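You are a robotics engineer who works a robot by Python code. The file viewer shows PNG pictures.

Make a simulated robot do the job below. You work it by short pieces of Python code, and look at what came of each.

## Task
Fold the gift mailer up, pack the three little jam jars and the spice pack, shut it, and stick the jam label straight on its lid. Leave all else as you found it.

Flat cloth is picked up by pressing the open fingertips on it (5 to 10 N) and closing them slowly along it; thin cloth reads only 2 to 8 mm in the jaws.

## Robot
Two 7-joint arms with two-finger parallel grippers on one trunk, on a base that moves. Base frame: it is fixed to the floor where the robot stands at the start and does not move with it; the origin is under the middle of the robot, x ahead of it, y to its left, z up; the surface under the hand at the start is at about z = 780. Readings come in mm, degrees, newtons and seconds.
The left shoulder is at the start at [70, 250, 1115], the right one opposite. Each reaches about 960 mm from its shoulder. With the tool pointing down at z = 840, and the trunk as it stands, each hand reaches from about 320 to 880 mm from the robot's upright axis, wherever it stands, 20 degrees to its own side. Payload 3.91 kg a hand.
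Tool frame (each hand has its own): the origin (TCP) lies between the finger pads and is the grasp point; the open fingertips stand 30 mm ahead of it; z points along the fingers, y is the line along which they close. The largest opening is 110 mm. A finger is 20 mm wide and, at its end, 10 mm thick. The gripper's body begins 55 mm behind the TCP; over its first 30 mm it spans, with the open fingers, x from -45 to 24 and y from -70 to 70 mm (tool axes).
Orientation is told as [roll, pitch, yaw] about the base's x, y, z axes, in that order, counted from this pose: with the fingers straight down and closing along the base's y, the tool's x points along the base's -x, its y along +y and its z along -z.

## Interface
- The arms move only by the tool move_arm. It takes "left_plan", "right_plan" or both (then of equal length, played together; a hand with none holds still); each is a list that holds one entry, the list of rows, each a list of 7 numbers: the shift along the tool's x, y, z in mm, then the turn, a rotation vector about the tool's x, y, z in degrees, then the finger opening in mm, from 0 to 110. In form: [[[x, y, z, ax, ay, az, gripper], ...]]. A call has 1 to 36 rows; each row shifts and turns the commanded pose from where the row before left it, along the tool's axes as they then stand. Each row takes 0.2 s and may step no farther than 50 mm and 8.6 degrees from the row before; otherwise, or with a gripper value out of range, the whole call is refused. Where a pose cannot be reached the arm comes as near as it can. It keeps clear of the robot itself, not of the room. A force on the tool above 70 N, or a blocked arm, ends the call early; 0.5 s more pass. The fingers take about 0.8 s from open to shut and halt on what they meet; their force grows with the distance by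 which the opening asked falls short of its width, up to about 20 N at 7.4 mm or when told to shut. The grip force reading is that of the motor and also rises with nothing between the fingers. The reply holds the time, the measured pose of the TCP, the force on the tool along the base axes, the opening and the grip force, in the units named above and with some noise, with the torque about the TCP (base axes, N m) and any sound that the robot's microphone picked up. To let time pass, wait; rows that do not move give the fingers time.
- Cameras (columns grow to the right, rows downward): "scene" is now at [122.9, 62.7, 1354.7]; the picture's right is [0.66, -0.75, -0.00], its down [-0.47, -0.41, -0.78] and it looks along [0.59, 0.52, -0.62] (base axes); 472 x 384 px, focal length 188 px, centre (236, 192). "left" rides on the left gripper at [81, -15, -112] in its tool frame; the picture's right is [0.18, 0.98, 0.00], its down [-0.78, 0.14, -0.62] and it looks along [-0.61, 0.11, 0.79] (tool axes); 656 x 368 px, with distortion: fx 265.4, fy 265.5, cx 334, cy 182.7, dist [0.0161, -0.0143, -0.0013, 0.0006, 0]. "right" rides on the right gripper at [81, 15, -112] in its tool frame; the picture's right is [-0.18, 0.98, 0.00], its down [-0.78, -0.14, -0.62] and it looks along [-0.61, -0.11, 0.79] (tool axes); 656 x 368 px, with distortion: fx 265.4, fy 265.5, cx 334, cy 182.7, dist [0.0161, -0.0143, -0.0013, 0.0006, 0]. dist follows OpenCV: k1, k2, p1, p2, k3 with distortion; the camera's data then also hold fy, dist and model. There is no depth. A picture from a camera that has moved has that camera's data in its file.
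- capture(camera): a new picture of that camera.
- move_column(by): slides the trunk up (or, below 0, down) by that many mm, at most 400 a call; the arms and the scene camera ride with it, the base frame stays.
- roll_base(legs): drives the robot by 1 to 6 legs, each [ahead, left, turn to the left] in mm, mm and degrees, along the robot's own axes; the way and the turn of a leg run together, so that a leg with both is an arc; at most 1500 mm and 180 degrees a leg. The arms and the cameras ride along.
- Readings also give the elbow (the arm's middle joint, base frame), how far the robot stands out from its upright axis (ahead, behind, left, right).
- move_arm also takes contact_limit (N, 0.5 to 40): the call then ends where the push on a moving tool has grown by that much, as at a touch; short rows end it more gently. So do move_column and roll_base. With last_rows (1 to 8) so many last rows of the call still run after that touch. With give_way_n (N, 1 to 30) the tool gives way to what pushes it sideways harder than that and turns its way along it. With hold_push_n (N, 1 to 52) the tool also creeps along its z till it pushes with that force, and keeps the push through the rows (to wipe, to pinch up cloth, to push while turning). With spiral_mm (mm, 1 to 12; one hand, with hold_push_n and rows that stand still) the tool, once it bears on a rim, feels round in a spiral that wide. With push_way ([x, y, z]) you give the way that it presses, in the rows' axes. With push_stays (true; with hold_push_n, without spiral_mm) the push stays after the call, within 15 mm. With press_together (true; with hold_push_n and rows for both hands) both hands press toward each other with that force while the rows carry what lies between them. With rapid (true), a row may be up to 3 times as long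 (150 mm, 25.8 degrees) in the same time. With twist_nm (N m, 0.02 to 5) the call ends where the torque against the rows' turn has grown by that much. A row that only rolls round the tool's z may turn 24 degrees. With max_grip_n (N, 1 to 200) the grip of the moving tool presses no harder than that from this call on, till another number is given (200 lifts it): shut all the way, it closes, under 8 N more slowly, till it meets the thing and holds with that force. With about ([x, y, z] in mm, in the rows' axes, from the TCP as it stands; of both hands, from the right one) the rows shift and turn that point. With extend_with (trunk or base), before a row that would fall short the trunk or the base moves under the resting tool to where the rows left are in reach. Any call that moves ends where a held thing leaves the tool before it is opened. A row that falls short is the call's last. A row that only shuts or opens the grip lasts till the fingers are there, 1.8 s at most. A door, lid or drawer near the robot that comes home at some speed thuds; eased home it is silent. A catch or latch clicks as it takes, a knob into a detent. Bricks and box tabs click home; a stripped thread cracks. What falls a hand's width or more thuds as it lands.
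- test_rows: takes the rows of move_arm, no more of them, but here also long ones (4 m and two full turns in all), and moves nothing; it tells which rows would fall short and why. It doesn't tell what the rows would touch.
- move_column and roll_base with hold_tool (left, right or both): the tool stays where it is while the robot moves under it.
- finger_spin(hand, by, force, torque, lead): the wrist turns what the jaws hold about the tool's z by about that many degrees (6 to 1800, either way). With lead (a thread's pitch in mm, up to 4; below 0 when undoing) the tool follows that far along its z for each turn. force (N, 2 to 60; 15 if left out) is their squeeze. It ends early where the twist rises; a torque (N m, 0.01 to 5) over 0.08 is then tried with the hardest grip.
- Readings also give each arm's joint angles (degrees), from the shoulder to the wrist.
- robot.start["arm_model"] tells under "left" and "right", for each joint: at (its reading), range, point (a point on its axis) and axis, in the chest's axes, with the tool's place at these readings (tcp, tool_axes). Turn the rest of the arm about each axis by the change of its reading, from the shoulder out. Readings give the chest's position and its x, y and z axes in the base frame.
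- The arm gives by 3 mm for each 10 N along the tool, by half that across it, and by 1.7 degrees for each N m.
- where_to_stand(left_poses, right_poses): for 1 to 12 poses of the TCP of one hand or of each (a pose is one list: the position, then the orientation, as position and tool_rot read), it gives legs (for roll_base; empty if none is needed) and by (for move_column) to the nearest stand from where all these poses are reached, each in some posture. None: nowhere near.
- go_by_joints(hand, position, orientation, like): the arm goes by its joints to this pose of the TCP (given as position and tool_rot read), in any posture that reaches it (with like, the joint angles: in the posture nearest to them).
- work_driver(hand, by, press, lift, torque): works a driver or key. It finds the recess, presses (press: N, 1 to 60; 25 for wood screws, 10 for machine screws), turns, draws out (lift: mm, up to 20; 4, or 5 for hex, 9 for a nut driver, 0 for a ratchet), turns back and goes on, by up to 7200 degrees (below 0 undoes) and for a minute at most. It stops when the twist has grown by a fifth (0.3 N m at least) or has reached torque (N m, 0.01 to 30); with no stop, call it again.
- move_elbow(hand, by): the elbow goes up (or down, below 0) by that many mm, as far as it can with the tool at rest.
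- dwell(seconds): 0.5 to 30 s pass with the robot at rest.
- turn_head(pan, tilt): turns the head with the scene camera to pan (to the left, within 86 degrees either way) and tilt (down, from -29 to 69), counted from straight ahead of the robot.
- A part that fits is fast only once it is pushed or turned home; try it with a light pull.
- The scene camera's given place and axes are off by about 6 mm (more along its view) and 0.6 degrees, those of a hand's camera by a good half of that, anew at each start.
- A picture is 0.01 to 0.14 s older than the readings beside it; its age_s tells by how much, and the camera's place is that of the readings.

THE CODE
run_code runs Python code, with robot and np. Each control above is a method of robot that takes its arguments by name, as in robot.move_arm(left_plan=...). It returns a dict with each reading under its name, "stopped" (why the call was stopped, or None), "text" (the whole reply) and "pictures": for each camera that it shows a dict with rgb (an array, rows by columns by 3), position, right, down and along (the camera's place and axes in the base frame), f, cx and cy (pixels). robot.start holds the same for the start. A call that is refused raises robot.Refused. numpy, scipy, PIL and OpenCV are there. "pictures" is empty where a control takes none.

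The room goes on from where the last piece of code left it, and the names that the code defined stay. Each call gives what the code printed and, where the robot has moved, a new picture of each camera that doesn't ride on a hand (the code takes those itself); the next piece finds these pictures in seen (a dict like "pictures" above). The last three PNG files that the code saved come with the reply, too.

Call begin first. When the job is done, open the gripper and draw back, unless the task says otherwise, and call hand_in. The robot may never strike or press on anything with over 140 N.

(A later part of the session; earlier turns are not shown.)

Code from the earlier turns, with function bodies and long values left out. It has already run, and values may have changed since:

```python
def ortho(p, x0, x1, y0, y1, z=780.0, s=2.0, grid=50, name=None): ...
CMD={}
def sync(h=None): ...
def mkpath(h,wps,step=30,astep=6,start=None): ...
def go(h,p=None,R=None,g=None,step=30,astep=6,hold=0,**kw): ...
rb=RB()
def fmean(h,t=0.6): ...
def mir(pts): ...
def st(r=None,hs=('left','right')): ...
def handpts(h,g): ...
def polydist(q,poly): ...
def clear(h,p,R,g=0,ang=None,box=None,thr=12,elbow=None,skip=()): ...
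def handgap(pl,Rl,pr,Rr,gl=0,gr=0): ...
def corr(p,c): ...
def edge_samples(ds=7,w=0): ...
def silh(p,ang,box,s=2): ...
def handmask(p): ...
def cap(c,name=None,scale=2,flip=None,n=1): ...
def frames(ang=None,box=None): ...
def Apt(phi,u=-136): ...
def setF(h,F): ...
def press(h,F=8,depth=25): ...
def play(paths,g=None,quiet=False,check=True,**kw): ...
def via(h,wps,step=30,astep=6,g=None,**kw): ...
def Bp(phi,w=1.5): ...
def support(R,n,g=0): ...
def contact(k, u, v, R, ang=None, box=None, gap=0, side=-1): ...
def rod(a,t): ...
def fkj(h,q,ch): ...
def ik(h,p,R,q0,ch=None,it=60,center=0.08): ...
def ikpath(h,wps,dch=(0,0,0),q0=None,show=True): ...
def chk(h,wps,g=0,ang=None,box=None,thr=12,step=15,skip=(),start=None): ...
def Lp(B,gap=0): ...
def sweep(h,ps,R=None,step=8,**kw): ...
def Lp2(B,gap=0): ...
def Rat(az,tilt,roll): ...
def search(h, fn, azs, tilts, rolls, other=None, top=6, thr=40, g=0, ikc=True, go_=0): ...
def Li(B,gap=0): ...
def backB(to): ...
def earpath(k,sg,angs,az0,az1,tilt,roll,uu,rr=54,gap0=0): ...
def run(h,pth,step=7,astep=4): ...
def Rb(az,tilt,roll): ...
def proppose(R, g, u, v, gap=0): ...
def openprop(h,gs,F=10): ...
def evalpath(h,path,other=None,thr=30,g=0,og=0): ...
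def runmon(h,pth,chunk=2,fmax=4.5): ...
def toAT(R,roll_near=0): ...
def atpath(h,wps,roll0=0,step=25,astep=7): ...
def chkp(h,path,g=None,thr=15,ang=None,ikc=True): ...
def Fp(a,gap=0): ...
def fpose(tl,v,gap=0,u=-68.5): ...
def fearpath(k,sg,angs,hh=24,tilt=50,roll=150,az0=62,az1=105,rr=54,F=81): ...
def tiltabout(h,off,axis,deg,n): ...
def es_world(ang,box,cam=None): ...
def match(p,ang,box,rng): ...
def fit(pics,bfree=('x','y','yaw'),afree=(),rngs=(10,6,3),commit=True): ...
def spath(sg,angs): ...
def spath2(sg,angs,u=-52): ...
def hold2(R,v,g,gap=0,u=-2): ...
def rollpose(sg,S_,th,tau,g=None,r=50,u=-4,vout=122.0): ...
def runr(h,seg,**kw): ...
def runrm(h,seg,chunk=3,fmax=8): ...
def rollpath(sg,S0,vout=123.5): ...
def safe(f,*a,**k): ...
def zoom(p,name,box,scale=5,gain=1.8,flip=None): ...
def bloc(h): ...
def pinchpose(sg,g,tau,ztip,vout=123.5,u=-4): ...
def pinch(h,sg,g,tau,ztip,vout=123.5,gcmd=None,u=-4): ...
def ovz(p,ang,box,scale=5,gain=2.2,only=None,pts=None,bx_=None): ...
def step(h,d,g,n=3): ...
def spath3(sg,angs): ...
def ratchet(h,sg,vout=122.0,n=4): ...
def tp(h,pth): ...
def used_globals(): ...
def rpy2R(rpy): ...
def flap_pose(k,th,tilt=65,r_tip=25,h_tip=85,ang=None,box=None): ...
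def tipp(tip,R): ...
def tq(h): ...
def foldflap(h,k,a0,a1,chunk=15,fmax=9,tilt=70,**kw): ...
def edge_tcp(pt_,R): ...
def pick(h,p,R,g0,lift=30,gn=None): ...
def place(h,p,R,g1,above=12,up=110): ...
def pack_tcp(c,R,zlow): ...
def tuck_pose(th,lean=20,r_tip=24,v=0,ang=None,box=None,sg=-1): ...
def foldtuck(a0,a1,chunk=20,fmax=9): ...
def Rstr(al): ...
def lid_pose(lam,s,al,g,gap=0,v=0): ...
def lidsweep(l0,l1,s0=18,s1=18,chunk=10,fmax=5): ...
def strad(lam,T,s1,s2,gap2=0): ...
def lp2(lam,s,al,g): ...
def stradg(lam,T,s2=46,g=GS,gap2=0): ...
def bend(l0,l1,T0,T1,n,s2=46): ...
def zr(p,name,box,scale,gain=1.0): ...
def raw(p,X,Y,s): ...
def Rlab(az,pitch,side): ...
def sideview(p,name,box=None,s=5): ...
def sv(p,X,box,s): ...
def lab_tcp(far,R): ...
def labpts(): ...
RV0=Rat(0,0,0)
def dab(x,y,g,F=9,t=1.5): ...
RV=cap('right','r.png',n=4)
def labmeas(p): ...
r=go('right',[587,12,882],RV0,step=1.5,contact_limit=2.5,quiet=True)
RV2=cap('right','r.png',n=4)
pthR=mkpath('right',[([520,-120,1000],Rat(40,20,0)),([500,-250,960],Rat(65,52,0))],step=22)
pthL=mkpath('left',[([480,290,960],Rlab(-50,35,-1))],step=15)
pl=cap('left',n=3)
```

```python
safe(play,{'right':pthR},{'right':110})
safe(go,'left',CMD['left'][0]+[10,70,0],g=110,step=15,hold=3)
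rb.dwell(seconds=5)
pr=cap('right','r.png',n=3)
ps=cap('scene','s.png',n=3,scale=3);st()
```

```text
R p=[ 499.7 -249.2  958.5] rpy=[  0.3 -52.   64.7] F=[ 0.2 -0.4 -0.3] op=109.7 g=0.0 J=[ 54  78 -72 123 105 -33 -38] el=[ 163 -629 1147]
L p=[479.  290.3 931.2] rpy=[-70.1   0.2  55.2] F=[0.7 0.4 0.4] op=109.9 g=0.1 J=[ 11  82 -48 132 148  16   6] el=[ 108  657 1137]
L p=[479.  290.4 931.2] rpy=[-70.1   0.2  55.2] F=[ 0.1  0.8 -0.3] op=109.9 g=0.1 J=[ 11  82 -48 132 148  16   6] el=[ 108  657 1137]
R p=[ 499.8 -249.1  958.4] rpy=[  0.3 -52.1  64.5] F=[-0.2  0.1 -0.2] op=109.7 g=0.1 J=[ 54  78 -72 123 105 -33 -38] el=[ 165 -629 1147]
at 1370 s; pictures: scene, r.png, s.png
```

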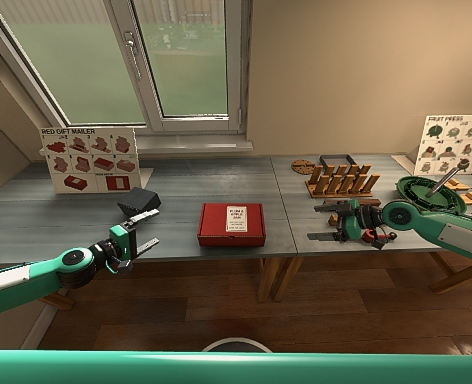

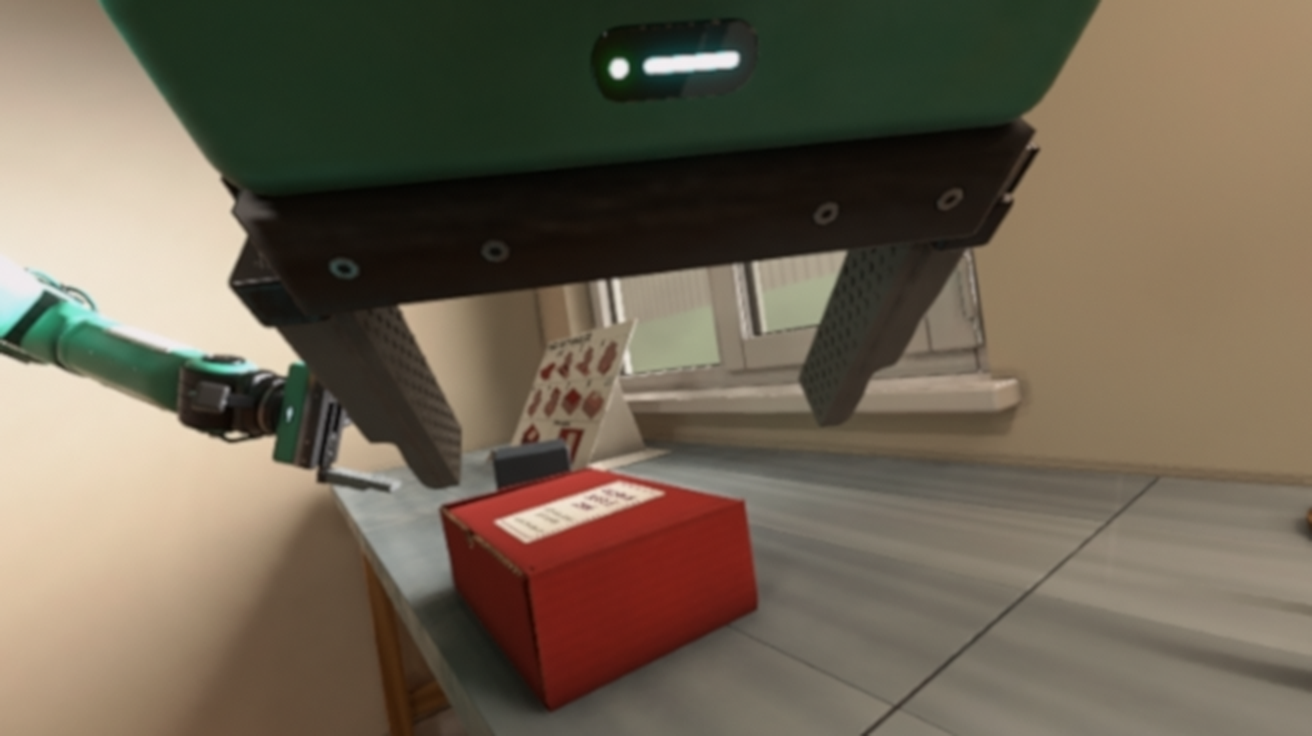

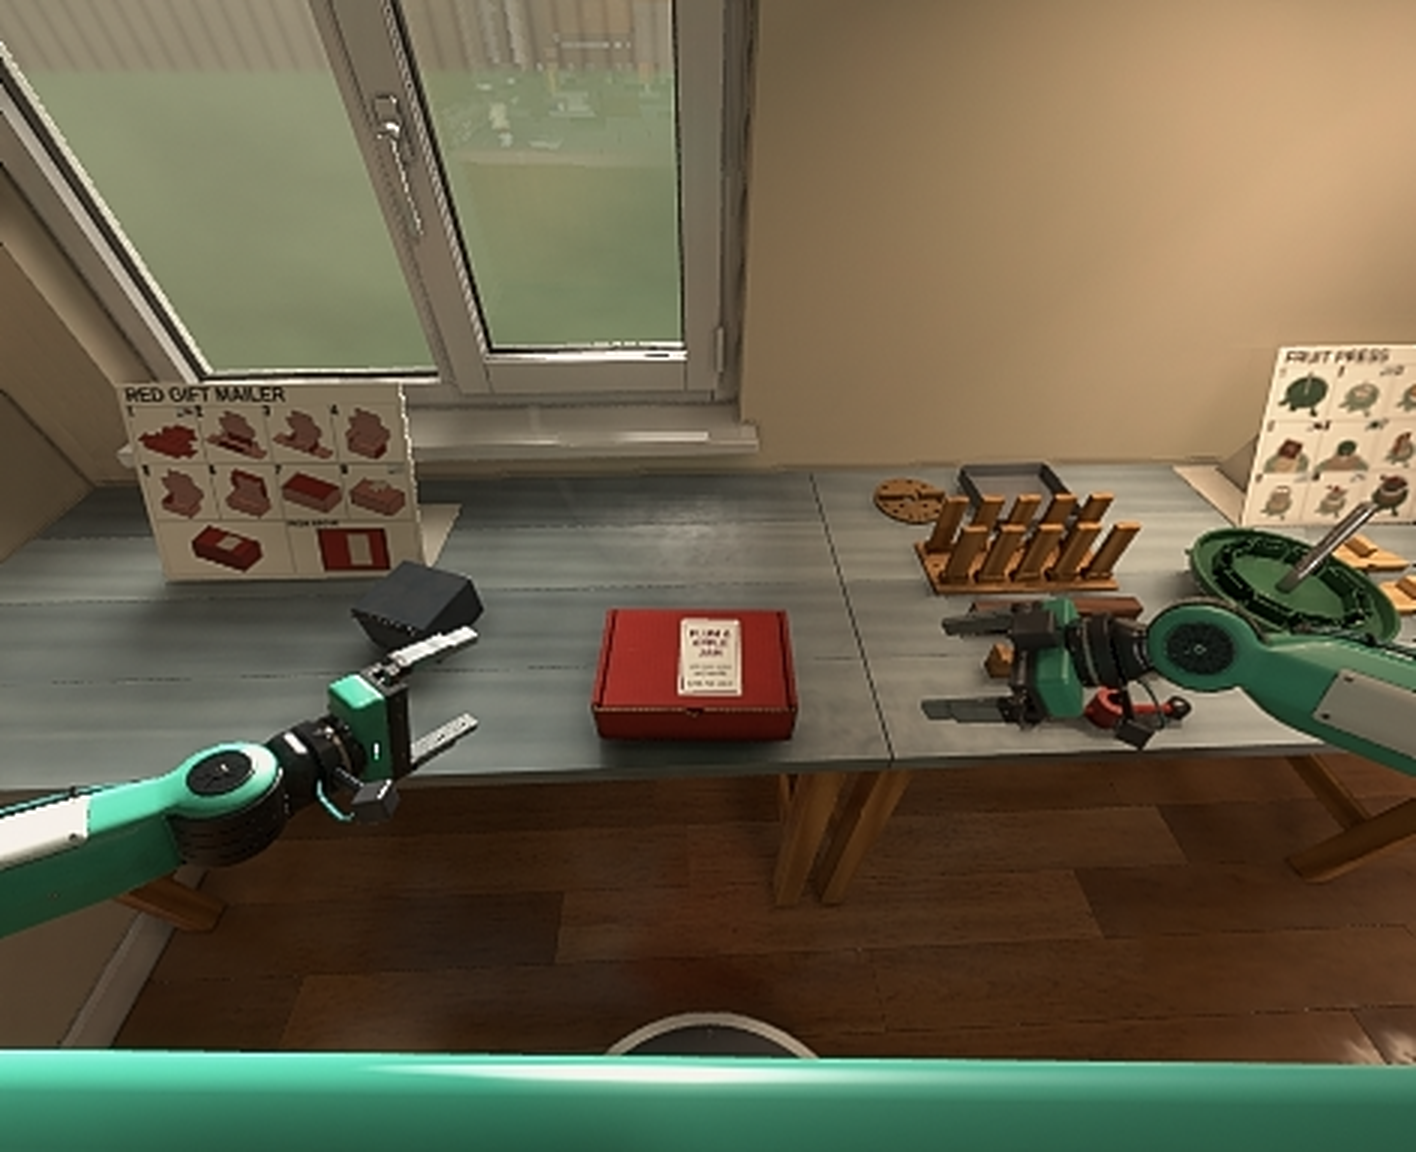

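Request:
hand_in()

```text
Handed in.
```

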